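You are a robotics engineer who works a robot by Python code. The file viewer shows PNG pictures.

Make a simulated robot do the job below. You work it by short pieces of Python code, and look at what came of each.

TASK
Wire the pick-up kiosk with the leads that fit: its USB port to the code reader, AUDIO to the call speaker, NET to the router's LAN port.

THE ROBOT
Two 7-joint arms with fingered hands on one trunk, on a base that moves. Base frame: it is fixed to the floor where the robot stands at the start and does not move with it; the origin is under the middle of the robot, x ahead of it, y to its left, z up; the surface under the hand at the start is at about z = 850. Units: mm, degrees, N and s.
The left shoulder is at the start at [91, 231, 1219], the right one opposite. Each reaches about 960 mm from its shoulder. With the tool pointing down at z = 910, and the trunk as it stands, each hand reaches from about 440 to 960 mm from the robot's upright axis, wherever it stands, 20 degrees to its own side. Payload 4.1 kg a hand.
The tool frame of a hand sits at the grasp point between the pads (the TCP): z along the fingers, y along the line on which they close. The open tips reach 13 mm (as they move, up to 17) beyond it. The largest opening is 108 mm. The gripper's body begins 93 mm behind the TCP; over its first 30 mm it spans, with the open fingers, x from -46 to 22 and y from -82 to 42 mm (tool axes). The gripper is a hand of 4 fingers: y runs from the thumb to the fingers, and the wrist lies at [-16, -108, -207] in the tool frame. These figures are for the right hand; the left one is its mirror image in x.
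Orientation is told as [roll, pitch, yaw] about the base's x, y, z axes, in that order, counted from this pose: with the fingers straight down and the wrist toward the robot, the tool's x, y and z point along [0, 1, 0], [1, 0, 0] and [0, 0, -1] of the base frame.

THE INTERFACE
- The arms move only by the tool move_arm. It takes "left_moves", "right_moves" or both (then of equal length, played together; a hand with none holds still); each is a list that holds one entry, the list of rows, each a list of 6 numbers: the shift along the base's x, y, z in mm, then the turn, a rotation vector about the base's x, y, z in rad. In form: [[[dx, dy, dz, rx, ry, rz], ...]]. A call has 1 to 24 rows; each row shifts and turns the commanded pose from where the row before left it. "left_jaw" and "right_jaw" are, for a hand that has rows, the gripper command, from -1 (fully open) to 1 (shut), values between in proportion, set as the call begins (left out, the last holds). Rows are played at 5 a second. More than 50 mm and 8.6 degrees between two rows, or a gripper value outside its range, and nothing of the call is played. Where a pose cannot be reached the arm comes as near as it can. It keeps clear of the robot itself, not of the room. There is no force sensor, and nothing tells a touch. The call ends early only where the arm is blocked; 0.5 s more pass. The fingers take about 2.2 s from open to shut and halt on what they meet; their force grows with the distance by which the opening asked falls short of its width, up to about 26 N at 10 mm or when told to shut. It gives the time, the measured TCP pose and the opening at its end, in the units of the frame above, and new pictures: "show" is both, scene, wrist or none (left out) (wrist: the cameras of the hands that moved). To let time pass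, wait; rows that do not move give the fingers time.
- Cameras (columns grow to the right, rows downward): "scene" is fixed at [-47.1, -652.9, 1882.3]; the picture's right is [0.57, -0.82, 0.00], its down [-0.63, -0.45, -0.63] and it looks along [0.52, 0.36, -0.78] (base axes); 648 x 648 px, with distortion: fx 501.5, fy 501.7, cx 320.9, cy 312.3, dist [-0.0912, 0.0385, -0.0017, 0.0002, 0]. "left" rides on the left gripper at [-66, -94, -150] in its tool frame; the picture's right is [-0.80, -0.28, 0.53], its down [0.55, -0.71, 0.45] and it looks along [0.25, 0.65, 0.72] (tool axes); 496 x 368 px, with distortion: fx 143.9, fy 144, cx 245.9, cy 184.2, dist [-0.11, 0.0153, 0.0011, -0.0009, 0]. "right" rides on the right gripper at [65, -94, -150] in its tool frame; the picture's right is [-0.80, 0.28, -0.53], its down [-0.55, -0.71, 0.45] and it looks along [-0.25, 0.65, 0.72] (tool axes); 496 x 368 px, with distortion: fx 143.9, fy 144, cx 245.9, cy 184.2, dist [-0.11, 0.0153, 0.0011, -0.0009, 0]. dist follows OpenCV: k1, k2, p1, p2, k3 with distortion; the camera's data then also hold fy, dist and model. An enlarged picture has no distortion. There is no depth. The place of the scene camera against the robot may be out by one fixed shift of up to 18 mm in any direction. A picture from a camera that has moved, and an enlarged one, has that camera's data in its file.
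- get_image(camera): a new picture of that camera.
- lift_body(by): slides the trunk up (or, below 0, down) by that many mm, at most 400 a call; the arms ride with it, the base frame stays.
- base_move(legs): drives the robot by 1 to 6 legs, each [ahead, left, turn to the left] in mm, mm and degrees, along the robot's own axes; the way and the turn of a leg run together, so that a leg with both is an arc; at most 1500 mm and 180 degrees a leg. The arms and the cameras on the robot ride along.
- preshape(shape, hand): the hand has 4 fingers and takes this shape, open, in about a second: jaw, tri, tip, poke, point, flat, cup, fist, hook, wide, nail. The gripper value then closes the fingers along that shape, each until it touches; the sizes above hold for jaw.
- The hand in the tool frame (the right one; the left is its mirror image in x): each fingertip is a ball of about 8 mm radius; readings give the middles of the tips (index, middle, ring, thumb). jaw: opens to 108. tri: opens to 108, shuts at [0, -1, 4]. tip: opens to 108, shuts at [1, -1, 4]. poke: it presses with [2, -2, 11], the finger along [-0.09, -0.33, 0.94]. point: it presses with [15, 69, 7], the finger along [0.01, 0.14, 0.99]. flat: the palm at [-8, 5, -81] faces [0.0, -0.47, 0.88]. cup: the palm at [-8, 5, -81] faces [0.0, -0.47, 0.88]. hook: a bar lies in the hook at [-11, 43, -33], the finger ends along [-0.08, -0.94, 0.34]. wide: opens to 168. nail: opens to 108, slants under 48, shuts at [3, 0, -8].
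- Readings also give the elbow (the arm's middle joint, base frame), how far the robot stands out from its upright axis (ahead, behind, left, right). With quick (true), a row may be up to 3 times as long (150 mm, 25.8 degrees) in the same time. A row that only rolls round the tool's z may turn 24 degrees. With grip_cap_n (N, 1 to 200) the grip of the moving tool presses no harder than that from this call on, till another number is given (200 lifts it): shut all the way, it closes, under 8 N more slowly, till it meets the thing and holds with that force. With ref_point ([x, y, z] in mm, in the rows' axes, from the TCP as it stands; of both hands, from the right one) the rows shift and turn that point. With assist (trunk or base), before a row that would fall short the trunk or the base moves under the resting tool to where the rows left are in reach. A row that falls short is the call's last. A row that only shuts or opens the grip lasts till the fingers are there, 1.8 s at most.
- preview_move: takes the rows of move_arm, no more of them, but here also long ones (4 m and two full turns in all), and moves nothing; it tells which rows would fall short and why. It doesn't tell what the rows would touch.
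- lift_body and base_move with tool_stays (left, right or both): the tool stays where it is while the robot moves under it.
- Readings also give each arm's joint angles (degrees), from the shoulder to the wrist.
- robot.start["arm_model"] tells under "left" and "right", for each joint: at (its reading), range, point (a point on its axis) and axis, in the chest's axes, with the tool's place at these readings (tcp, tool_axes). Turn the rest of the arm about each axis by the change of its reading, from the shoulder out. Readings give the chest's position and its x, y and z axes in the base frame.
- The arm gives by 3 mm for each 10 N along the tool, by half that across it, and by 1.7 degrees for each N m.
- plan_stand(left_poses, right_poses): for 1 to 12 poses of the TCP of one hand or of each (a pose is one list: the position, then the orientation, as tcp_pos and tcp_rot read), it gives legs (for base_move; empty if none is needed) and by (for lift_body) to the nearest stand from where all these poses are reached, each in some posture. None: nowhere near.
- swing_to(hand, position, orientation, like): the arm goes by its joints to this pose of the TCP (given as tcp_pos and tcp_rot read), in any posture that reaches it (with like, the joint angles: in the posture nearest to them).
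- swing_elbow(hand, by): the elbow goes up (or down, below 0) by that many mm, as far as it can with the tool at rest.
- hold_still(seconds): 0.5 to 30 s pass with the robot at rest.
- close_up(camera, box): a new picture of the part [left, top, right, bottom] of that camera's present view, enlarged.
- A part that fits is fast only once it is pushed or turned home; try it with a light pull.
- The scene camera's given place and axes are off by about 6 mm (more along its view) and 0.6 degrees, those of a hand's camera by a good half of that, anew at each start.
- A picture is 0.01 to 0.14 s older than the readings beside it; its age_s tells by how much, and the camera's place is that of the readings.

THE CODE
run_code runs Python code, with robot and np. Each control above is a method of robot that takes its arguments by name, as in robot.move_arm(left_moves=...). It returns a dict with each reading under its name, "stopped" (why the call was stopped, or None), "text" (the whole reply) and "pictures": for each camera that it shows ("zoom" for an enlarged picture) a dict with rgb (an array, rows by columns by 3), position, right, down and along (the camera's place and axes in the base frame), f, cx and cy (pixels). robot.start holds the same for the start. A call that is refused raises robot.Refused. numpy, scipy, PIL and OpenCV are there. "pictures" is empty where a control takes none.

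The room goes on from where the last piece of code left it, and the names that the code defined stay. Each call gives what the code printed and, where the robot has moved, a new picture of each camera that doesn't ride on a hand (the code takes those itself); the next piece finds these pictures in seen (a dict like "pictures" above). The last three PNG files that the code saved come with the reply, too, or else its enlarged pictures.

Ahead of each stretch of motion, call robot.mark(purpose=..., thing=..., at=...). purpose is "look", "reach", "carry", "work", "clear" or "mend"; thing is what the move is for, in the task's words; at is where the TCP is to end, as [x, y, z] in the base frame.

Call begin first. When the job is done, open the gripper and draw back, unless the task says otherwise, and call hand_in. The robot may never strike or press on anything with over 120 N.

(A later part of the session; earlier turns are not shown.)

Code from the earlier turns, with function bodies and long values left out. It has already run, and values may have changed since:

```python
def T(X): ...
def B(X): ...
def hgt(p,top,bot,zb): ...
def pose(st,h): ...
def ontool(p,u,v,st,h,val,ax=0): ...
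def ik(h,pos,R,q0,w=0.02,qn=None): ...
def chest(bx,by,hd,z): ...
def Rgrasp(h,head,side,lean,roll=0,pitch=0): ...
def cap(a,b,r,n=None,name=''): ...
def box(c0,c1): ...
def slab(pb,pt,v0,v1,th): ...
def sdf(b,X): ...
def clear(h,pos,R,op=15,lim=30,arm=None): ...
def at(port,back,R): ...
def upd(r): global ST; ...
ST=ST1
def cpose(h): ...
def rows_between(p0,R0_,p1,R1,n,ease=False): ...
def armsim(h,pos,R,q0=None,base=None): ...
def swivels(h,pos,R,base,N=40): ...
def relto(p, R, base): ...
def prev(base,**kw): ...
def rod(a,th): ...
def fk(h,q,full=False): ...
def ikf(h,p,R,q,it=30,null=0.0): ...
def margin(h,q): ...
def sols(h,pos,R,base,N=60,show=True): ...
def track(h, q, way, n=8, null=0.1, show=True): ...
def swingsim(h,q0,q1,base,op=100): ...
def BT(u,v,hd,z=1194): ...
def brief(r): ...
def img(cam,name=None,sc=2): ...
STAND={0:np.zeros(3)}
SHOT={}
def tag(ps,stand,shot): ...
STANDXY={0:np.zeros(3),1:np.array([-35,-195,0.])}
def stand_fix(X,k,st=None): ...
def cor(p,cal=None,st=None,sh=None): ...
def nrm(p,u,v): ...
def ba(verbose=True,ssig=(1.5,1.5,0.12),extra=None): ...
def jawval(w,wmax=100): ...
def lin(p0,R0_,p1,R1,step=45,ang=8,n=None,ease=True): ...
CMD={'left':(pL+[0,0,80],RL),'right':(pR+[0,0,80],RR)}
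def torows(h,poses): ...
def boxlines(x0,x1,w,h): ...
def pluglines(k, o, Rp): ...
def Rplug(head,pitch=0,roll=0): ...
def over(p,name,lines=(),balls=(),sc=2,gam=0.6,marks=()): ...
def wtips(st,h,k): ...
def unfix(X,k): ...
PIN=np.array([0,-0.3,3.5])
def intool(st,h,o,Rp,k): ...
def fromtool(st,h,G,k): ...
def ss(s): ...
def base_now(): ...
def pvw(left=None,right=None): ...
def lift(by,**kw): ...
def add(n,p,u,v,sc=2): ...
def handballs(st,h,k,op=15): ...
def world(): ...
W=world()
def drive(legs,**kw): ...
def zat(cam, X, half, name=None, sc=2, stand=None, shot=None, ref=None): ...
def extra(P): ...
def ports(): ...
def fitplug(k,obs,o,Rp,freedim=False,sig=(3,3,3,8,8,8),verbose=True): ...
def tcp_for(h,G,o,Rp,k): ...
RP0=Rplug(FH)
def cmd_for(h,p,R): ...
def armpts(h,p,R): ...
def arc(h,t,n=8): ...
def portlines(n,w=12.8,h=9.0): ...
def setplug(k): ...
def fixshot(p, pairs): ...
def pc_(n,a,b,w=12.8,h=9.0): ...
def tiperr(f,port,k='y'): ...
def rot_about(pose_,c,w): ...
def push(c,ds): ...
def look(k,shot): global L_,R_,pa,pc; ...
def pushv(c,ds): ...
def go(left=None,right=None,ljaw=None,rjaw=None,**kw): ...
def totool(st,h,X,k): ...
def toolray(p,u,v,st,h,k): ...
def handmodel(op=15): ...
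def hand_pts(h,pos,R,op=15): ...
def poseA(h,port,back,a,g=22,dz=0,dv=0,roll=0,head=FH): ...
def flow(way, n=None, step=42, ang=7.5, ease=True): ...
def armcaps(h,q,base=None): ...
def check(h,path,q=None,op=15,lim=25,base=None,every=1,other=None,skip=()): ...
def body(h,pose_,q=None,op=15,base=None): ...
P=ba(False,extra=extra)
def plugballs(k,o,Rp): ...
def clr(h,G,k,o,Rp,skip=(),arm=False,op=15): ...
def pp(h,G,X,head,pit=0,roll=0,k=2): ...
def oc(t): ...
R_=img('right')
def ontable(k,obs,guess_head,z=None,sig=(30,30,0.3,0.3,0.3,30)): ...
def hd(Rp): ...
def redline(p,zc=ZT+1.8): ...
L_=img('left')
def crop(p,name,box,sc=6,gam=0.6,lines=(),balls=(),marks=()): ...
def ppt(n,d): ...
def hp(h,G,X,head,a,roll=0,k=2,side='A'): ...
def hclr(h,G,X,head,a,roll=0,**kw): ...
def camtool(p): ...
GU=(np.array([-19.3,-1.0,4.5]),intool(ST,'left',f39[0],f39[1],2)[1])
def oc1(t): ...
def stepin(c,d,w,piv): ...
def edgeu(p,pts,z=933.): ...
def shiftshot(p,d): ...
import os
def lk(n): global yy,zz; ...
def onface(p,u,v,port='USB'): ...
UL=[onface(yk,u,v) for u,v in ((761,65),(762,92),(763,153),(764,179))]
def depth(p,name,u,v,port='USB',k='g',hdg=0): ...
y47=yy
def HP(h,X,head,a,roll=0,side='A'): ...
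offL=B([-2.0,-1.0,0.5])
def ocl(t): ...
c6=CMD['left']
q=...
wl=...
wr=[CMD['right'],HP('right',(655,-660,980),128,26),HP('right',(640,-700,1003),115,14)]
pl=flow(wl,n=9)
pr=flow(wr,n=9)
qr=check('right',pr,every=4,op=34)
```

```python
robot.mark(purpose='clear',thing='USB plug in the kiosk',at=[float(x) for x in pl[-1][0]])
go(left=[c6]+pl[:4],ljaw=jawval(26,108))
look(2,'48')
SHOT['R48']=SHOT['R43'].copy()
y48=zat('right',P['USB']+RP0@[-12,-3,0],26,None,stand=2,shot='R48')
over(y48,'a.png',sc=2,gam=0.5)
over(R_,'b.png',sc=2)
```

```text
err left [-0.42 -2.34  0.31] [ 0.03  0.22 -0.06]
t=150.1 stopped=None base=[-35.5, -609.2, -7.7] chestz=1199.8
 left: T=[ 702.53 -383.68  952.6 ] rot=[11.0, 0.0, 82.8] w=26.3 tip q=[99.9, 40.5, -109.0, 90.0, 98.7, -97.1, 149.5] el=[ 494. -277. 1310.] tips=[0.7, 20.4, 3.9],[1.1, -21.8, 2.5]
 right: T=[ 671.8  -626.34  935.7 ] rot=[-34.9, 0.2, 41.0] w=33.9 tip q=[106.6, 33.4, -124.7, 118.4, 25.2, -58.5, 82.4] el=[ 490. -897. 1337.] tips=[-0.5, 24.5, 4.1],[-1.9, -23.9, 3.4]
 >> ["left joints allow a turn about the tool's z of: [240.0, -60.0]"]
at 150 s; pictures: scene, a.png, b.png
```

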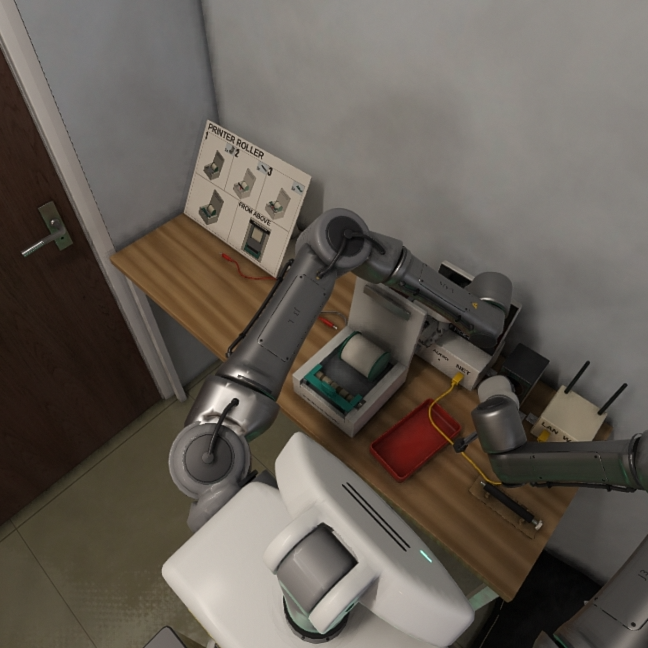

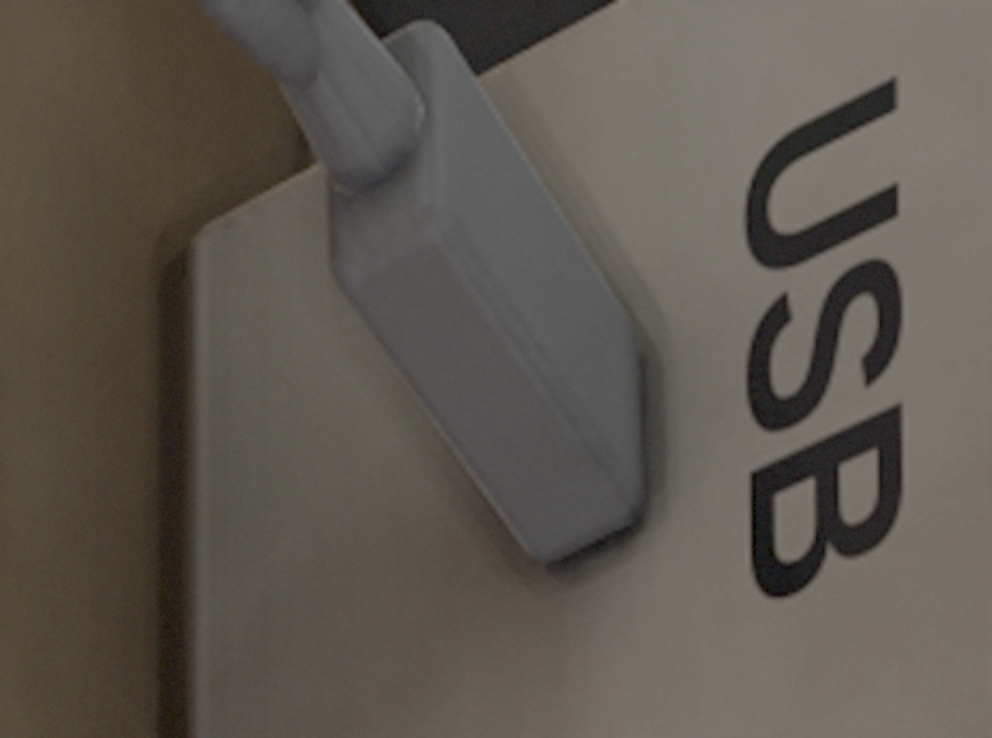

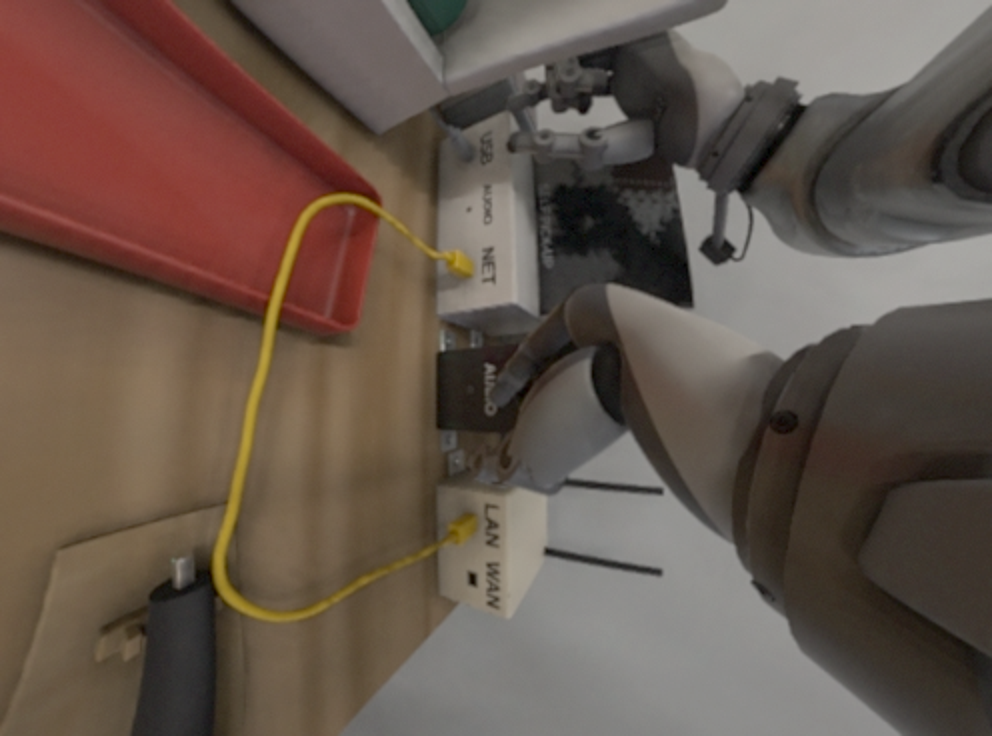

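```python
fixshot(y48,[(UL[0],895,78),(UL[1],896,110),(UL[2],897,183),(UL[3],897,216)])
print([depth(y48,n,u,v) for n,u,v in (('f-b',543,565),('r-b',333,272),('r+t',428,20),('f-t',642,515),('f+t',640,335))])
g48=zat('left',B([640,-100,856]),110,'a.png',stand=2,shot='L48')
```

```text
R48 shot [ 0.02  0.09  0.09 -0.12  0.01 -0.01] res [-0.1 -0.  -0.   0.  -0.   0.1  0.1 -0.1]
[array([ 0.43, -0.15]), array([0.1 , 0.08]), array([-0.04,  0.  ]), array([0.12, 0.58]), array([0.34, 0.48])]
at 150 s; pictures: a.png
```

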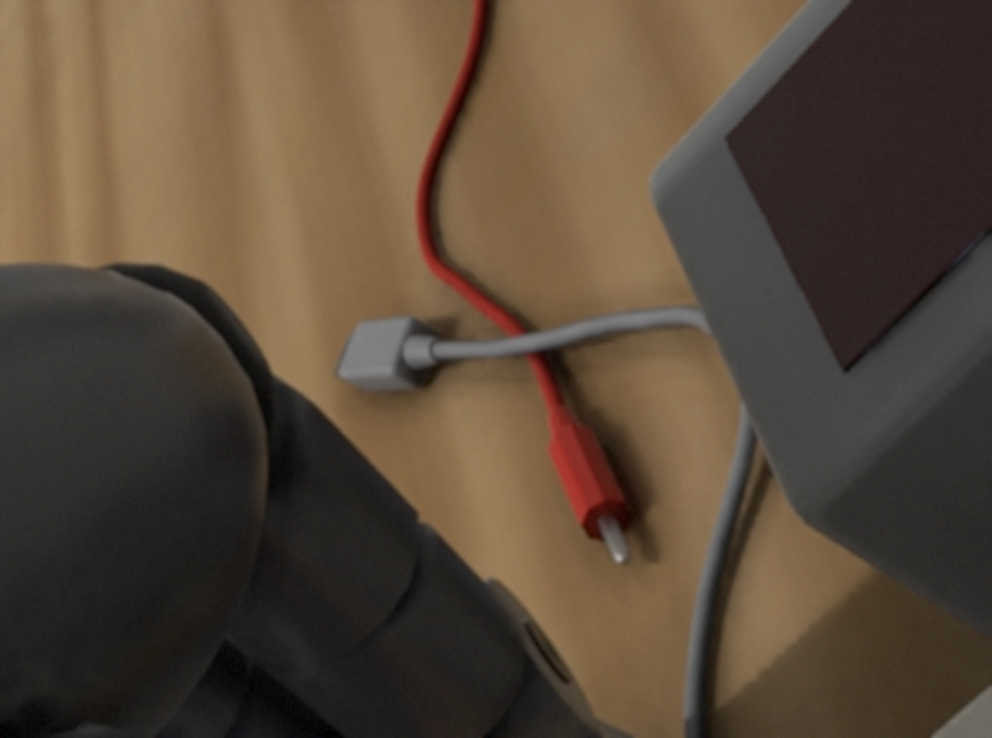

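```python
go(left=pl[4:]+[pl[-1]]*1,right=flow(wr,n=6))
lift(135)
print(base_now())
```

```text
err left [-1.78 -1.14  2.9 ] [0.15 0.16 0.  ]
 err right [-1.06 -1.35  1.  ] [ 0.03  0.22 -0.  ]
t=152.5 stopped=None base=[-35.5, -609.2, -7.7] chestz=1197.6
 left: T=[ 706.22 -400.14 1005.4 ] rot=[10.2, -0.1, 72.8] w=26.3 tip q=[105.1, 42.1, -108.1, 94.4, 96.6, -97.8, 143.0] el=[ 484. -276. 1343.] tips=[0.7, 20.4, 3.9],[1.1, -21.8, 2.5]
 right: T=[ 638.94 -701.35 1004.  ] rot=[-13.9, 0.2, 17.8] w=33.9 tip q=[112.5, 51.7, -120.0, 129.2, 44.3, -53.9, 91.4] el=[ 440. -993. 1393.] tips=[-0.5, 24.5, 4.1],[-1.9, -23.9, 3.4]
 >> ["left joints allow a turn about the tool's z of: [230.0, -70.0]", "right joints allow a turn about the tool's z of: [90.0, -40.0]"]
 err left [-0.54 -0.58  1.  ]
 err right [-0.22 -0.84  0.  ]
t=154.7 stopped=None base=[-35.5, -609.1, -7.7] chestz=1332.9
 left: T=[ 707.46 -399.58 1138.5 ] rot=[10.3, -0.1, 72.8] w=26.3 tip q=[105.0, 42.1, -108.2, 94.6, 96.5, -97.6, 143.2] el=[ 484. -277. 1481.] tips=[0.7, 20.4, 3.9],[1.1, -21.8, 2.5]
 right: T=[ 639.78 -700.84 1138.  ] rot=[-13.9, 0.3, 17.8] w=33.9 tip q=[112.2, 51.6, -120.0, 129.2, 43.9, -54.0, 91.6] el=[ 439. -996. 1525.] tips=[-0.5, 24.5, 4.1],[-1.9, -23.9, 3.4]
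(-35.5, -609.1, -7.7, 1332.9)
at 155 s; pictures: scene
```

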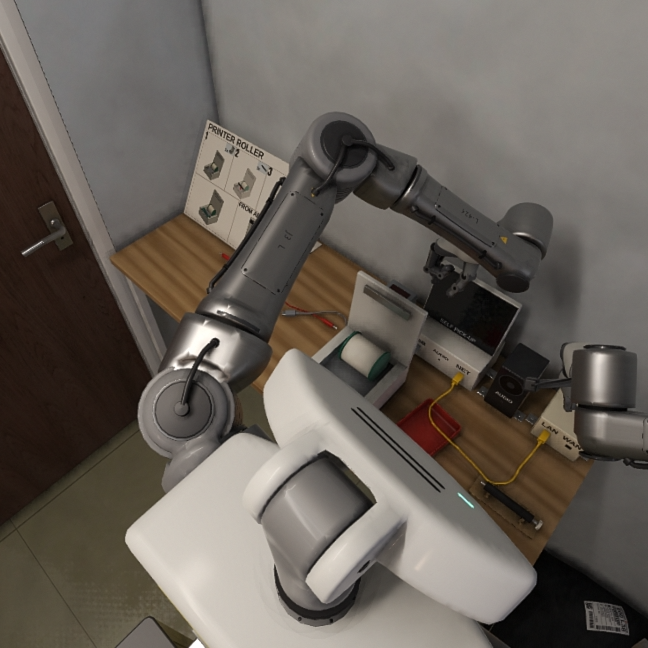

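```python
sg=zat('scene',B([625,-90,856]),75,'a.png')
look(2,'49')
g49=zat('left',B([620,-80,856]),70,'b.png',stand=2,shot='L49')
g48b=g48
```

```text
at 155 s; pictures: a.png, b.png
```

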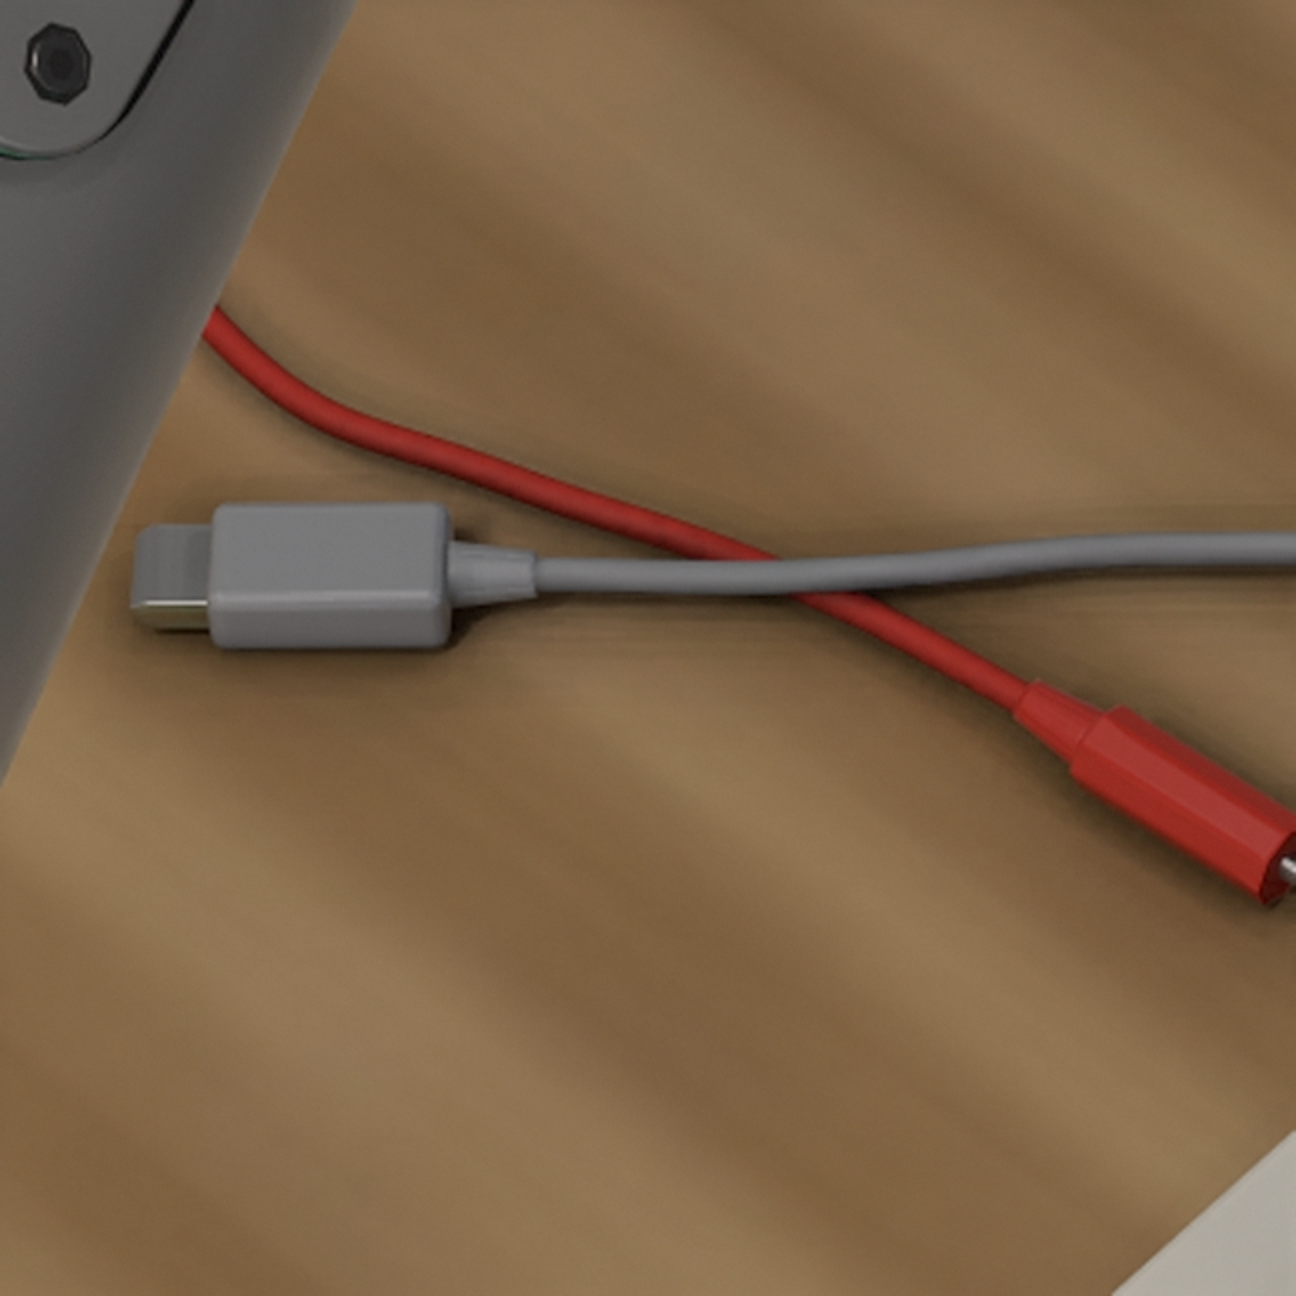

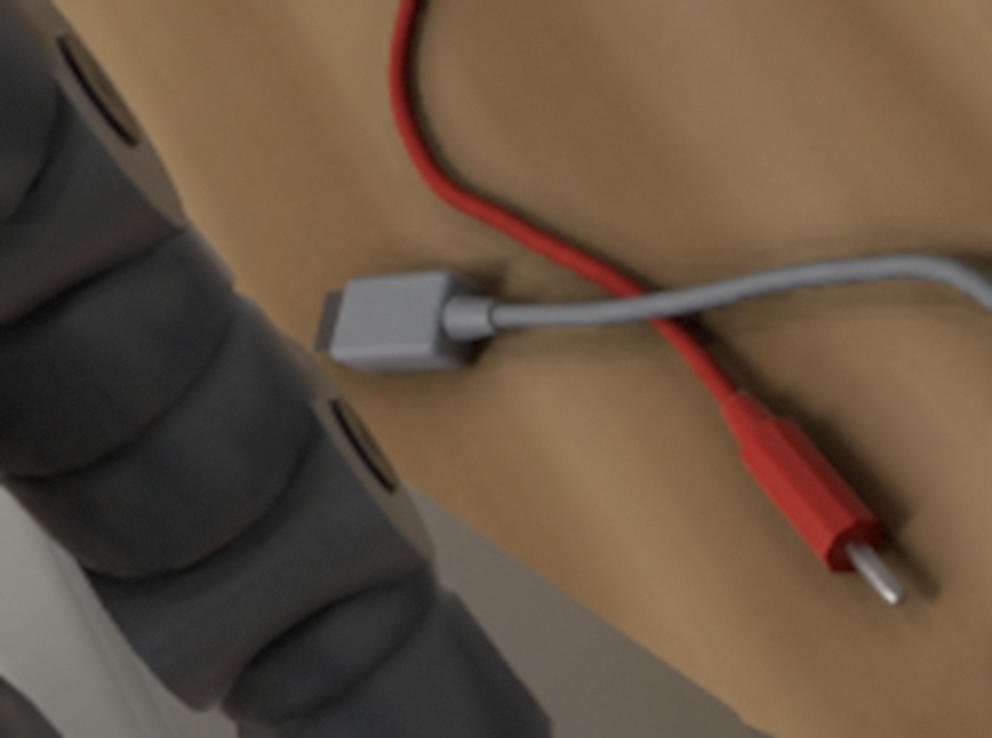

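```python
obs=[(sg,'f-t',215/2,507/2),(sg,'r-t',446/2,505/2),(sg,'f+b',214/2,645/2),(sg,'r+b',446/2,645/2),(sg,'rel',535/2,574/2),
     (g49,'f-t',347,280),(g49,'r-t',447,272),(g49,'r+t',433,346),(g49,'f+t',332,356),(g49,'r+b',470,363),(g49,'rel',494,317)]
g1a=ontable('g',obs[:5],125)
g1b=ontable('g',obs[5:],125)
g1c=fitplug('g',obs,g1a[0],g1a[1],sig=(10,10,10,20,20,20))
over(sg,'a.png',lines=pluglines('g',*g1c[:2]));over(g49,'b.png',lines=pluglines('g',*g1c[:2]))
X,wd=redline(sg);print(X[::max(1,len(X)//15)].round(1))
```

```text
plug at [598.95 -44.93 855.48] roll,pitch(up),head [  0.     0.01 132.59] delta [-1.2  -0.1   0.01  0.   -0.01  7.59] dims [27.41 15.29  8.93  8.21 11.78  4.48 10.  ] 
 res [0.3 0.2 0.3 0.2 0.1]
plug at [601.   -43.58 855.44] roll,pitch(up),head [ -0.05  -0.17 132.11] delta [-0.58 -0.01 -0.02 -0.06  0.17  7.11] dims [27.41 15.29  8.93  8.21 11.78  4.48 10.  ] 
 res [0.1 0.6 0.4 0.5 1.  1.1]
plug at [600.55 -43.11 853.86] roll,pitch(up),head [ -0.85  -1.78 131.84] delta [ 0.26 -2.41 -1.62 -0.84  1.79 -0.74] dims [27.41 15.29  8.93  8.21 11.78  4.48 10.  ] 
 res [0.9 1.2 0.8 1.2 1.2 0.8 0.7 1.  0.5 1.  0.9]
[[ 627.8  -17.7  852.8]
 [ 627.   -24.7  852.8]
 [ 627.4  -36.2  852.8]
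 [ 630.2  -45.3  852.8]
 [ 632.7  -52.1  852.8]
 [ 634.7  -58.   852.8]
 [ 636.4  -63.5  852.8]
 [ 638.1  -69.   852.8]
 [ 640.3  -74.7  852.8]
 [ 642.7  -81.4  852.8]
 [ 646.5 -100.5  852.8]
 [ 648.9 -111.6  852.8]
 [ 649.7 -120.5  852.8]
 [ 650.8 -131.   852.8]
 [ 651.7 -146.   852.8]
 [ 652.4 -156.4  852.8]]
at 155 s; pictures: a.png, b.png
```

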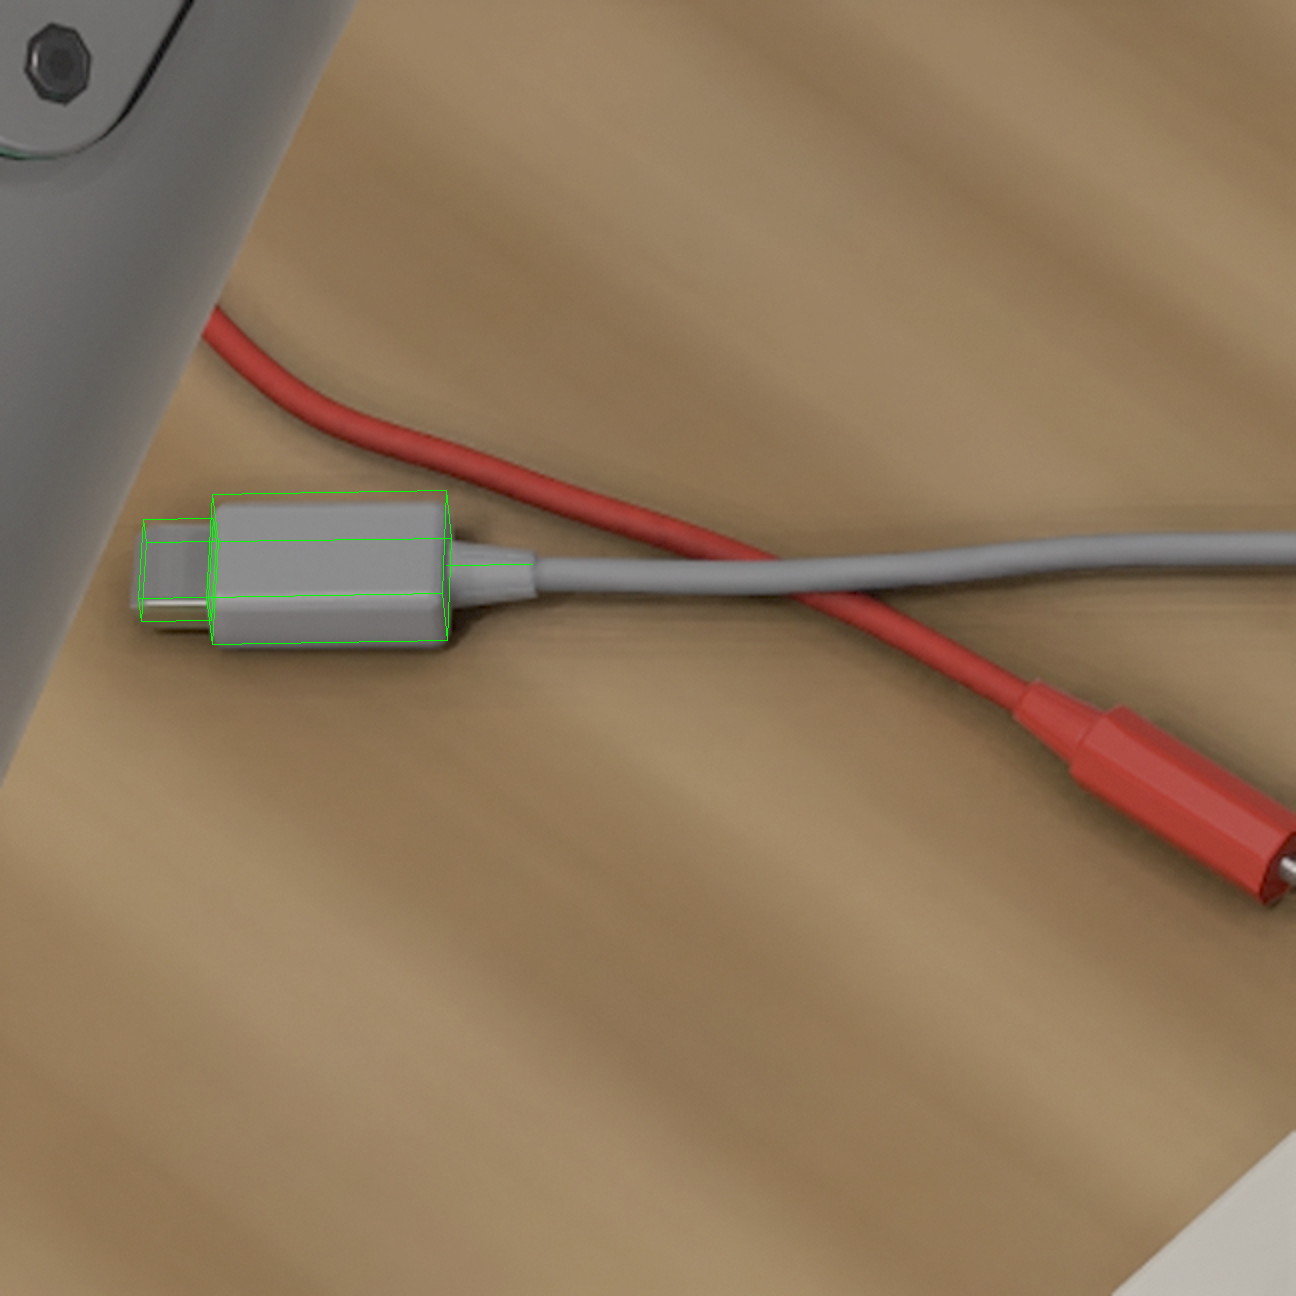

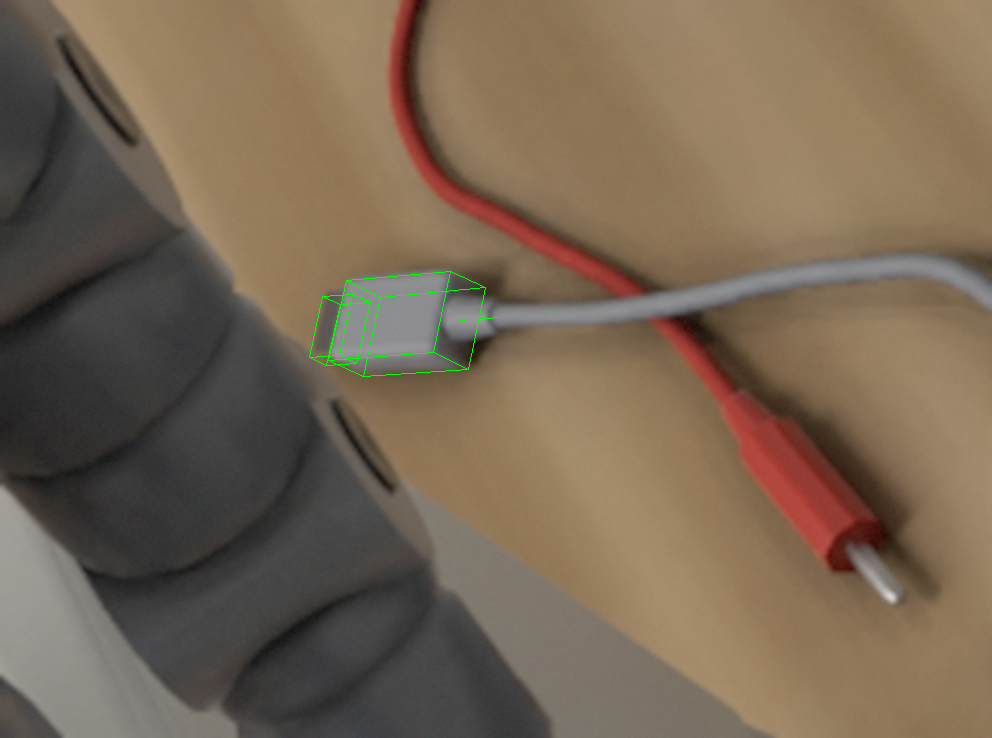

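```python
robot.mark(purpose='reach',thing='free plug of the USB lead',at=[float(x) for x in B([611.6,-57.8,864])])
drive([[-4,499,0]])
x,y,hh=ST['robot x, y, heading'];STANDXY[3]=np.array([x,y,0.]);STAND[3]=np.zeros(3)
print(T([x,y,0]))
look(3,'50')
over(L_,'a.png');over(R_,'b.png')
```

```text
err left [-0.97 -0.63  0.4 ]
 err right [-0.65 -0.42  0.7 ]
t=157.5 stopped=None base=[25.0, -110.4, -7.0] chestz=1334.0
 left: T=[ 701.94  110.85 1137.9 ] rot=[10.1, 0.2, 73.4] w=26.3 tip q=[105.1, 42.0, -108.2, 94.5, 96.6, -97.7, 143.2] el=[ 480.  226. 1480.] tips=[0.7, 20.4, 3.9],[1.1, -21.8, 2.5]
 right: T=[ 637.94 -190.75 1138.7 ] rot=[-14.0, 0.2, 18.4] w=33.9 tip q=[112.3, 51.8, -120.0, 129.2, 44.0, -54.0, 91.5] el=[ 441. -490. 1524.] tips=[-0.5, 24.5, 4.1],[-1.9, -23.9, 3.4]
[  38.64 -106.4     0.  ]
at 158 s; pictures: scene, a.png, b.png
```

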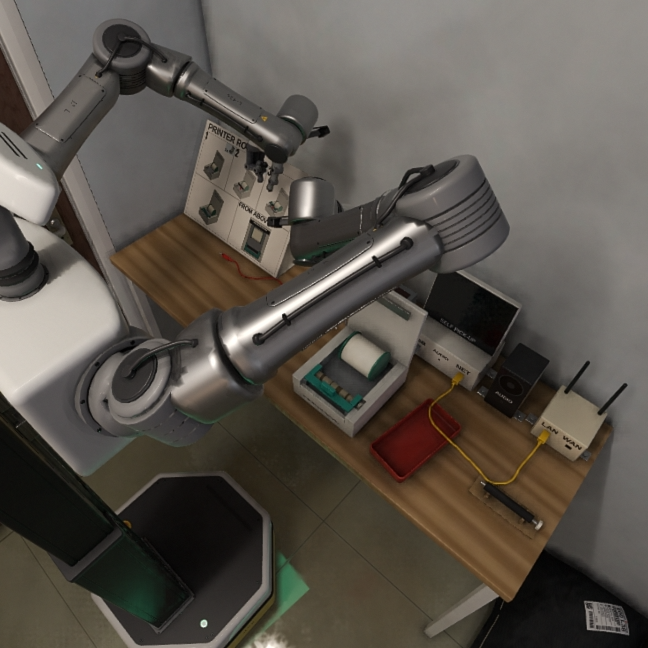

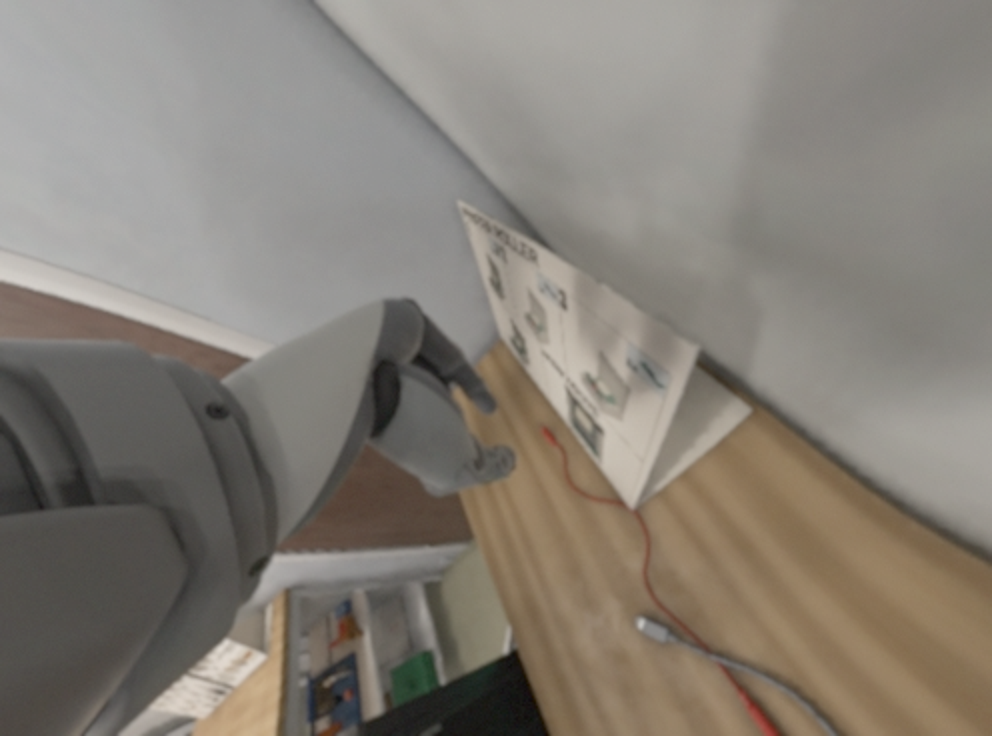

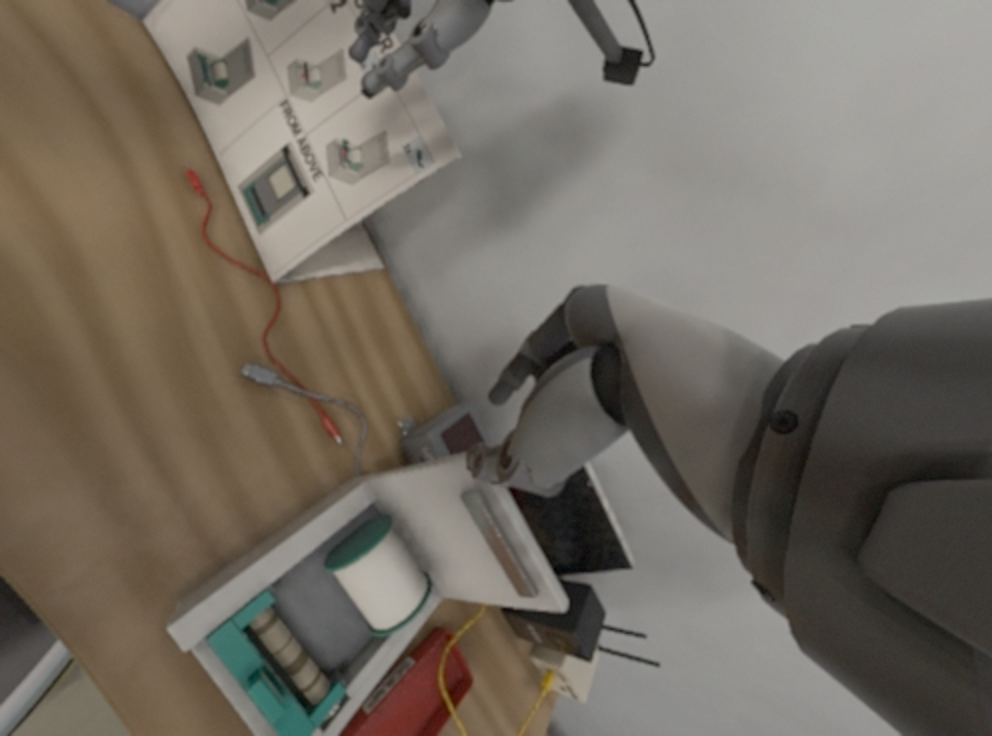

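```python
gc=B([608,-54,856])
l50=zat('left',gc,45,None,stand=3,shot='L50');r50=zat('right',gc,45,None,stand=3,shot='R50')
G1=(B([599.5,-44.5,855.47]),Rplug(132.4))
over(l50,'a.png',lines=pluglines('g',*G1));over(r50,'b.png',lines=pluglines('g',*G1))
```

```text
at 158 s; pictures: a.png, b.png
```

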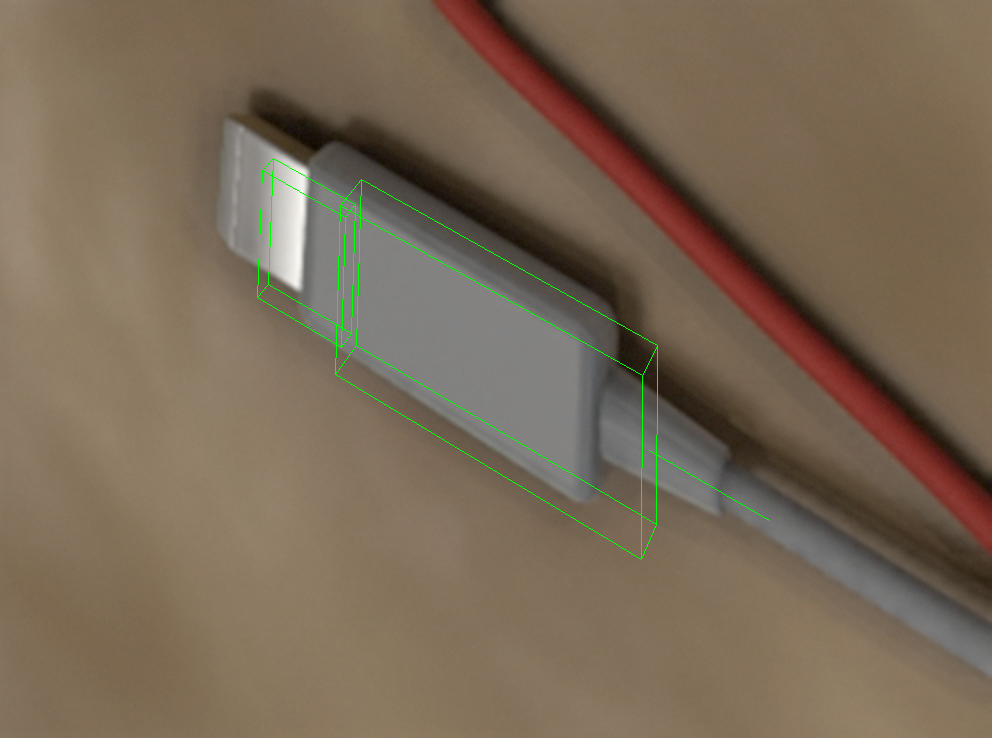

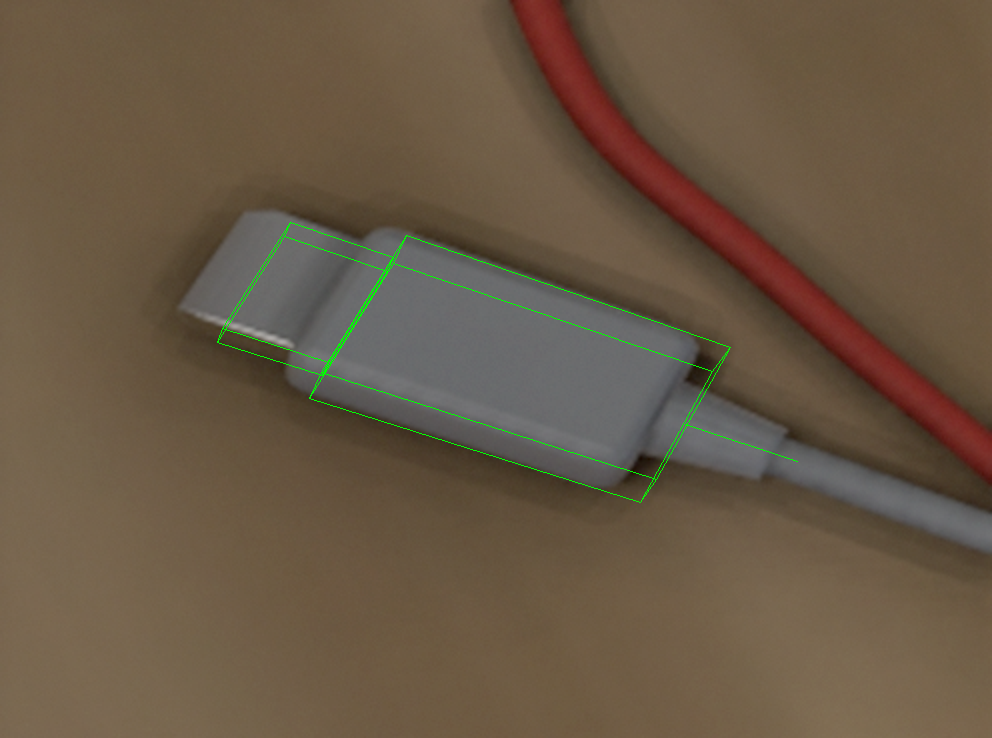

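```python
a=ontable('g',[(l50,'f-b',335,142),(l50,'r-b',614,310),(l50,'r+t',583,500),(l50,'f+t',303,325),(l50,'rel',723,481)],132)
b=ontable('g',[(r50,'f-t',383,230),(r50,'r-t',697,348),(r50,'r+b',613,485),(r50,'f+b',289,381),(r50,'rel',773,454)],132)
d=G1[0]-(a[0]+b[0])/2;print(T(d));STAND[3]=np.array([d[0],d[1],0.])
def gpose(h,o,head,g,a,roll,z,k=3,side='A'):
    R=Rgrasp(h,head,side,-a,roll);pin=o+Rplug(head)@[-g,0,0];pin[2]=z;return unfix(pin,k)-R@PIN,R
gp=gpose('right',G1[0],132.4,15,8,-3,860.2);print(T(gp[0]))
pre=(gp[0]+[0,0,32],gp[1])
wr=[CMD['right'],HP('right',(625,-125,1090),122,12),HP('right',(612,-70,970),130,9),pre]
pr=flow(wr,n=12);pvw(right=pr+[gp])
check('right',pr+[gp],every=2,op=22,lim=40,other=body('left',cpose('left')))
GR=(GU[0]*[-1,1,1],np.diag([-1,1,1])@GU[1]@np.diag([1,-1,1]));print(GR)
pr_=T(P['RD'])
for dx,dz,dv,a in [(-15,50,15,13),(-15,25,5,12),(-15,25,15,8),(-15,0,0,10),(-15,0,0,6),(-15,0,0,3),(0,0,0,8),(0,0,0,5),(0,0,0,2)]:
    s,c=hclr('right',GR,pr_+[dx,dv,dz],0,a);print(dx,dz,dv,a,s,{k:float(v) for k,v in c.items()})
```

```text
plug at [598.92 -40.09 855.4 ] roll,pitch(up),head [  0.01  -0.09 130.24] delta [ 0.62  0.22 -0.06  0.01  0.09 -1.76] dims [27.41 15.29  8.93  8.21 11.78  4.48 10.  ] 
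 res [0.6 0.2 1.4 1.2 0.3]
plug at [598.22 -42.58 855.49] roll,pitch(up),head [ -0.02  -0.   131.74] delta [ 0.04  0.    0.03 -0.02  0.   -0.26] dims [27.41 15.29  8.93  8.21 11.78  4.48 10.  ] 
 res [0.1 0.9 0.3 0.3 0.2]
[ 0.93 -3.17  0.02]
[608.45 -51.97 863.68]
right_moves max step 32.0 2.0
every row is in reach
0 [ 635. -175. 1130.] q [ 104.   51. -112.  128.   44.  -59.   87.] e 0.0 []
2 [ 628. -138. 1104.] q [  96.   47. -104.  126.   41.  -63.   84.] e 0.0 []
4 [ 621. -107. 1063.] q [  88.   43. -100.  123.   36.  -64.   81.] e 0.0 []
6 [ 615.  -83. 1009.] q [ 79.  38. -99. 118.  30. -63.  77.] e 0.0 []
8 [611. -66. 956.] q [ 72.  34. -97. 112.  24. -60.  74.] e 0.0 []
10 [609. -55. 912.] q [ 64.  31. -96. 107.  18. -57.  72.] e 0.0 []
12 [608. -52. 864.] q [ 58.  29. -95. 101.  12. -54.  69.] e 0.0 ['table:th=1']
(array([19.3, -1. ,  4.5]), array([[ 0.98, -0.05, -0.18],
       [-0.05, -1.  , -0.02],
       [-0.18,  0.03, -0.98]]))
-15 50 15 13 plug r,p,h -1 -3 3 {'lid:ring': 11.6, 'lid:hyp': 7.7, 'lid:palm': 11.6, 'reader:plug': 5.2}
-15 25 5 12 plug r,p,h -1 -2 3 {'lid:hyp': 6.9, 'lid:palm': 13.3, 'reader:plug': 3.4}
-15 25 15 8 plug r,p,h -1 2 3 {'lid:ring': 9.4, 'lid:hyp': 1.9, 'lid:palm': 4.8, 'reader:plug': 3.4}
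-15 0 0 10 plug r,p,h -1 0 3 {'lid:hyp': 6.6, 'lid:palm': 12.7, 'reader:idxK': 10.4, 'reader:idxP': 12.4, 'reader:plug': 3.4, 'reader:thP': 13.0}
-15 0 0 6 plug r,p,h -1 4 3 {'lid:ring': 10.2, 'lid:hyp': -1.9, 'lid:palm': 3.6, 'lid:flange': 7.7, 'reader:idxK': 13.7, 'reader:plug': 3.4}
-15 0 0 3 plug r,p,h -1 7 3 {'lid:wrist': 13.2, 'lid:ring': 5.4, 'lid:hyp': -8.1, 'lid:palm': -2.9, 'lid:flange': 2.0, 'reader:plug': 3.5}
0 0 0 8 plug r,p,h -1 2 3 {'reader:idx': 4.7, 'reader:thB': 9.1, 'reader:idxK': -2.3, 'reader:th': 5.1, 'reader:idxP': -1.2, 'reader:plug': -11.6, 'reader:mid': 12.0, 'reader:thP': 0.0}
0 0 0 5 plug r,p,h -1 5 3 {'lid:hyp': 10.8, 'reader:idx': 5.6, 'reader:thB': 10.2, 'reader:idxK': 0.0, 'reader:th': 6.3, 'reader:idxP': 1.0, 'reader:plug': -11.6, 'reader:thP': 2.3}
0 0 0 2 plug r,p,h -1 8 3 {'lid:hyp': 4.6, 'lid:palm': 9.7, 'lid:flange': 11.7, 'reader:idx': 6.5, 'reader:thB': 11.5, 'reader:idxK': 2.4, 'reader:th': 7.4, 'reader:idxP': 3.2, 'reader:plug': -11.5, 'reader:thP': 4.6}
at 158 s; pictures: scene
```

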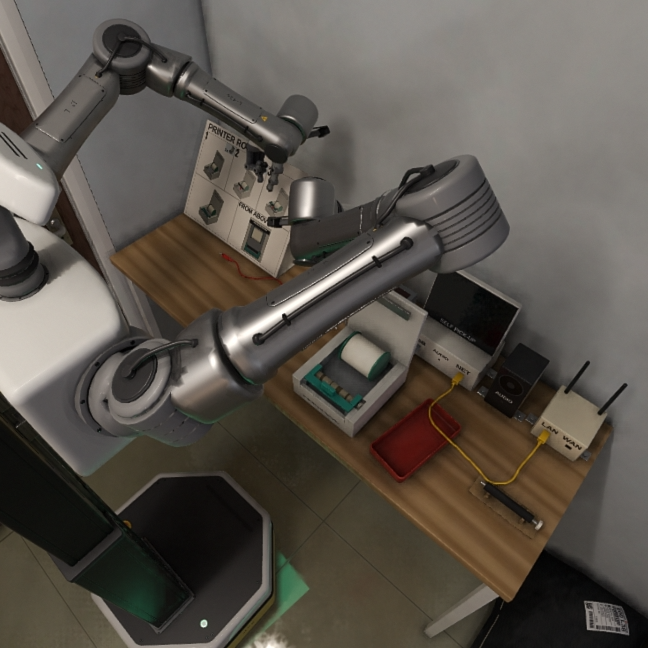

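```python
print(robot.preview_move(right_moves=[torows('right',pr+[gp])])['text'][:700])
robot.mark(purpose='reach',thing='free plug of the USB lead',at=[float(x) for x in gp[0]])
go(right=pr,rjaw=jawval(23,108))
look(3,'51')
r51=zat('right',gc,45,None,stand=3,shot='R51');l51=zat('left',gc,45,None,stand=3,shot='L51')
bl=[(x,8) for x in wtips(ST,'right',3)[[0,3]]]
over(r51,'a.png',lines=pluglines('g',*G1),balls=bl);over(l51,'b.png',lines=pluglines('g',*G1),balls=bl)
print((wtips(ST,'right',3)[[0,3]]-G1[0])@G1[1])
```

```text
every row is in reach
right fingertips at the last pose, as now bent (base frame): [[617.0, -117.0, 862.0], [592.0, -136.0, 916.0], [599.0, -152.0, 927.0], [579.0, -146.0, 860.0]]
 err right [-0.1  -2.71  4.02] [ 0.02  0.5  -0.19]
t=160.3 stopped=None base=[23.6, -117.5, -7.1] chestz=1331.2
 left: T=[ 702.48  108.2  1138.7 ] rot=[10.2, 0.0, 73.4] w=26.3 tip q=[105.3, 42.3, -108.2, 94.7, 96.6, -97.8, 143.1] el=[ 479.  227. 1478.] tips=[0.7, 20.4, 3.9],[1.1, -21.8, 2.5]
 right: T=[608.35 -54.68 899.7 ] rot=[-7.7, -2.6, 35.0] w=21.9 tip q=[81.4, 28.0, -117.8, 105.4, 12.5, -48.0, 97.5] el=[ 505. -405. 1293.] tips=[0.0, 18.8, 3.6],[-1.6, -19.7, 2.3]
 >> ["right joints allow a turn about the tool's z of: [120.0, -240.0]"]
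[[-17.   -17.16  41.52]
 [-18.28  21.37  41.27]]
at 160 s; pictures: scene, a.png, b.png
```

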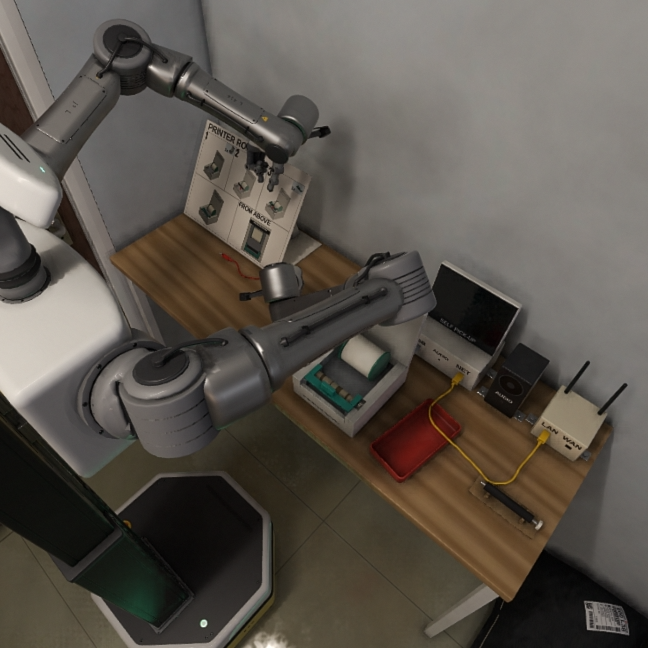

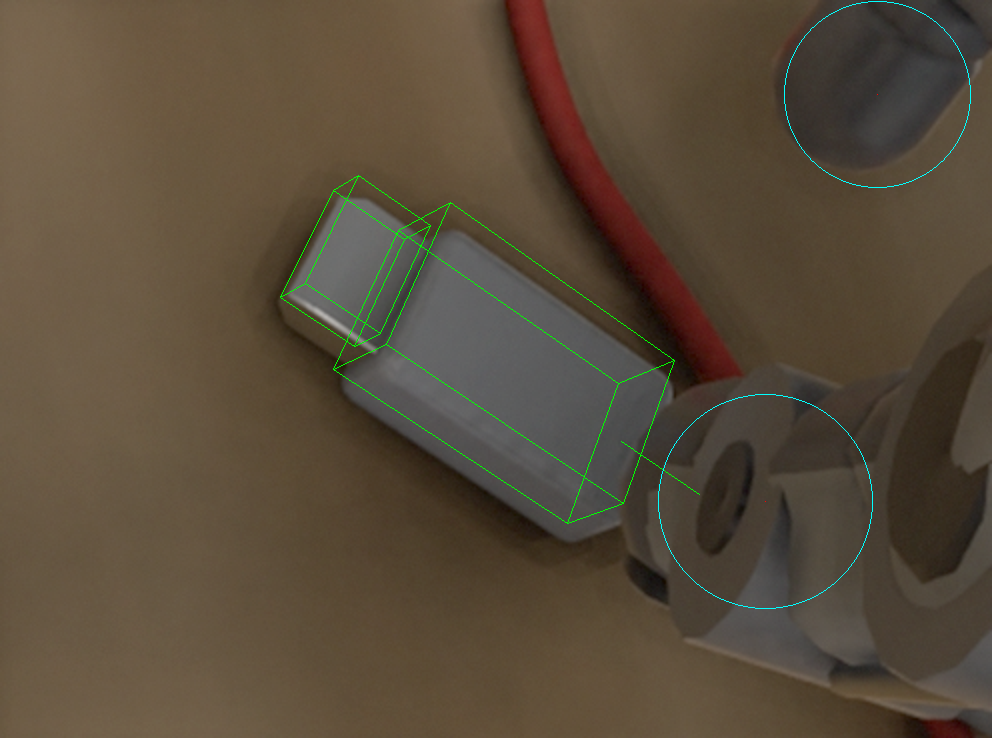

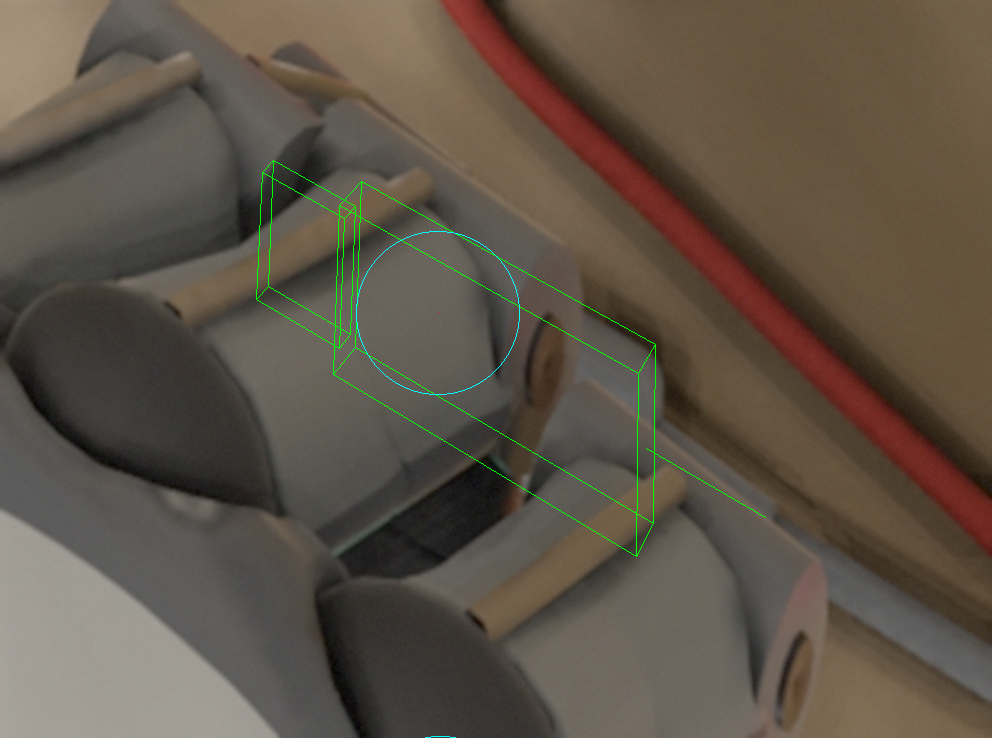

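```python
STAND[3]=np.zeros(3)
b=ontable('g',[(r51,'f-t',455,233),(r51,'r-t',672,385),(r51,'r+b',568,540),(r51,'f+b',343,388),(r51,'c-t',372,200)],132)
print(T(G1[0]-b[0]))
t,R=camtool(R_);print('tool by camera',T(t),'by reading',T(cpose('right')[0]),'cmd',T(CMD['right'][0]))
print((wtips(ST,'right',3)[[0,3]]-b[0])@b[1])
over(r51,'a.png',lines=pluglines('g',*b[:2]),balls=[(x,8) for x in wtips(ST,'right',3)[[0,3]]])
X,wd=redline(r51);Xp=(B(X)-b[0])@b[1];print(Xp[::max(1,len(X)//10),:2].round(1))
```

```text
plug at [598.31 -43.3  855.44] roll,pitch(up),head [ -0.03   0.05 131.69] delta [ 0.11 -0.08 -0.03 -0.03 -0.05 -0.31] dims [27.41 15.29  8.93  8.21 11.78  4.48 10.  ] 
 res [0.  0.3 0.3 0.2 0.8]
[ 1.19 -1.2   0.03]
tool by camera [609.56 -52.67 898.53] by reading [608.35 -54.68 899.7 ] cmd [608.45 -51.97 895.68]
[[-15.46 -18.9   41.55]
 [-17.21  19.62  41.33]]
Traceback (most recent call last):
  File "code135", line 7, in <module>
    X,wd=redline(r51);Xp=(B(X)-b[0])@b[1];print(Xp[::max(1,len(X)//10),:2].round(1))
                          ~^^^
  File "code8", line 11, in B
    def B(X): return MT@np.array(X,float)
                     ~~^~~~~~~~~~~~~~~~~~
ValueError: matmul: Input operand 1 has a mismatch in its core dimension 0, with gufunc signature (n?,k),(k,m?)->(n?,m?) (size 40 is different from 3)
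at 160 s; pictures: a.png
```

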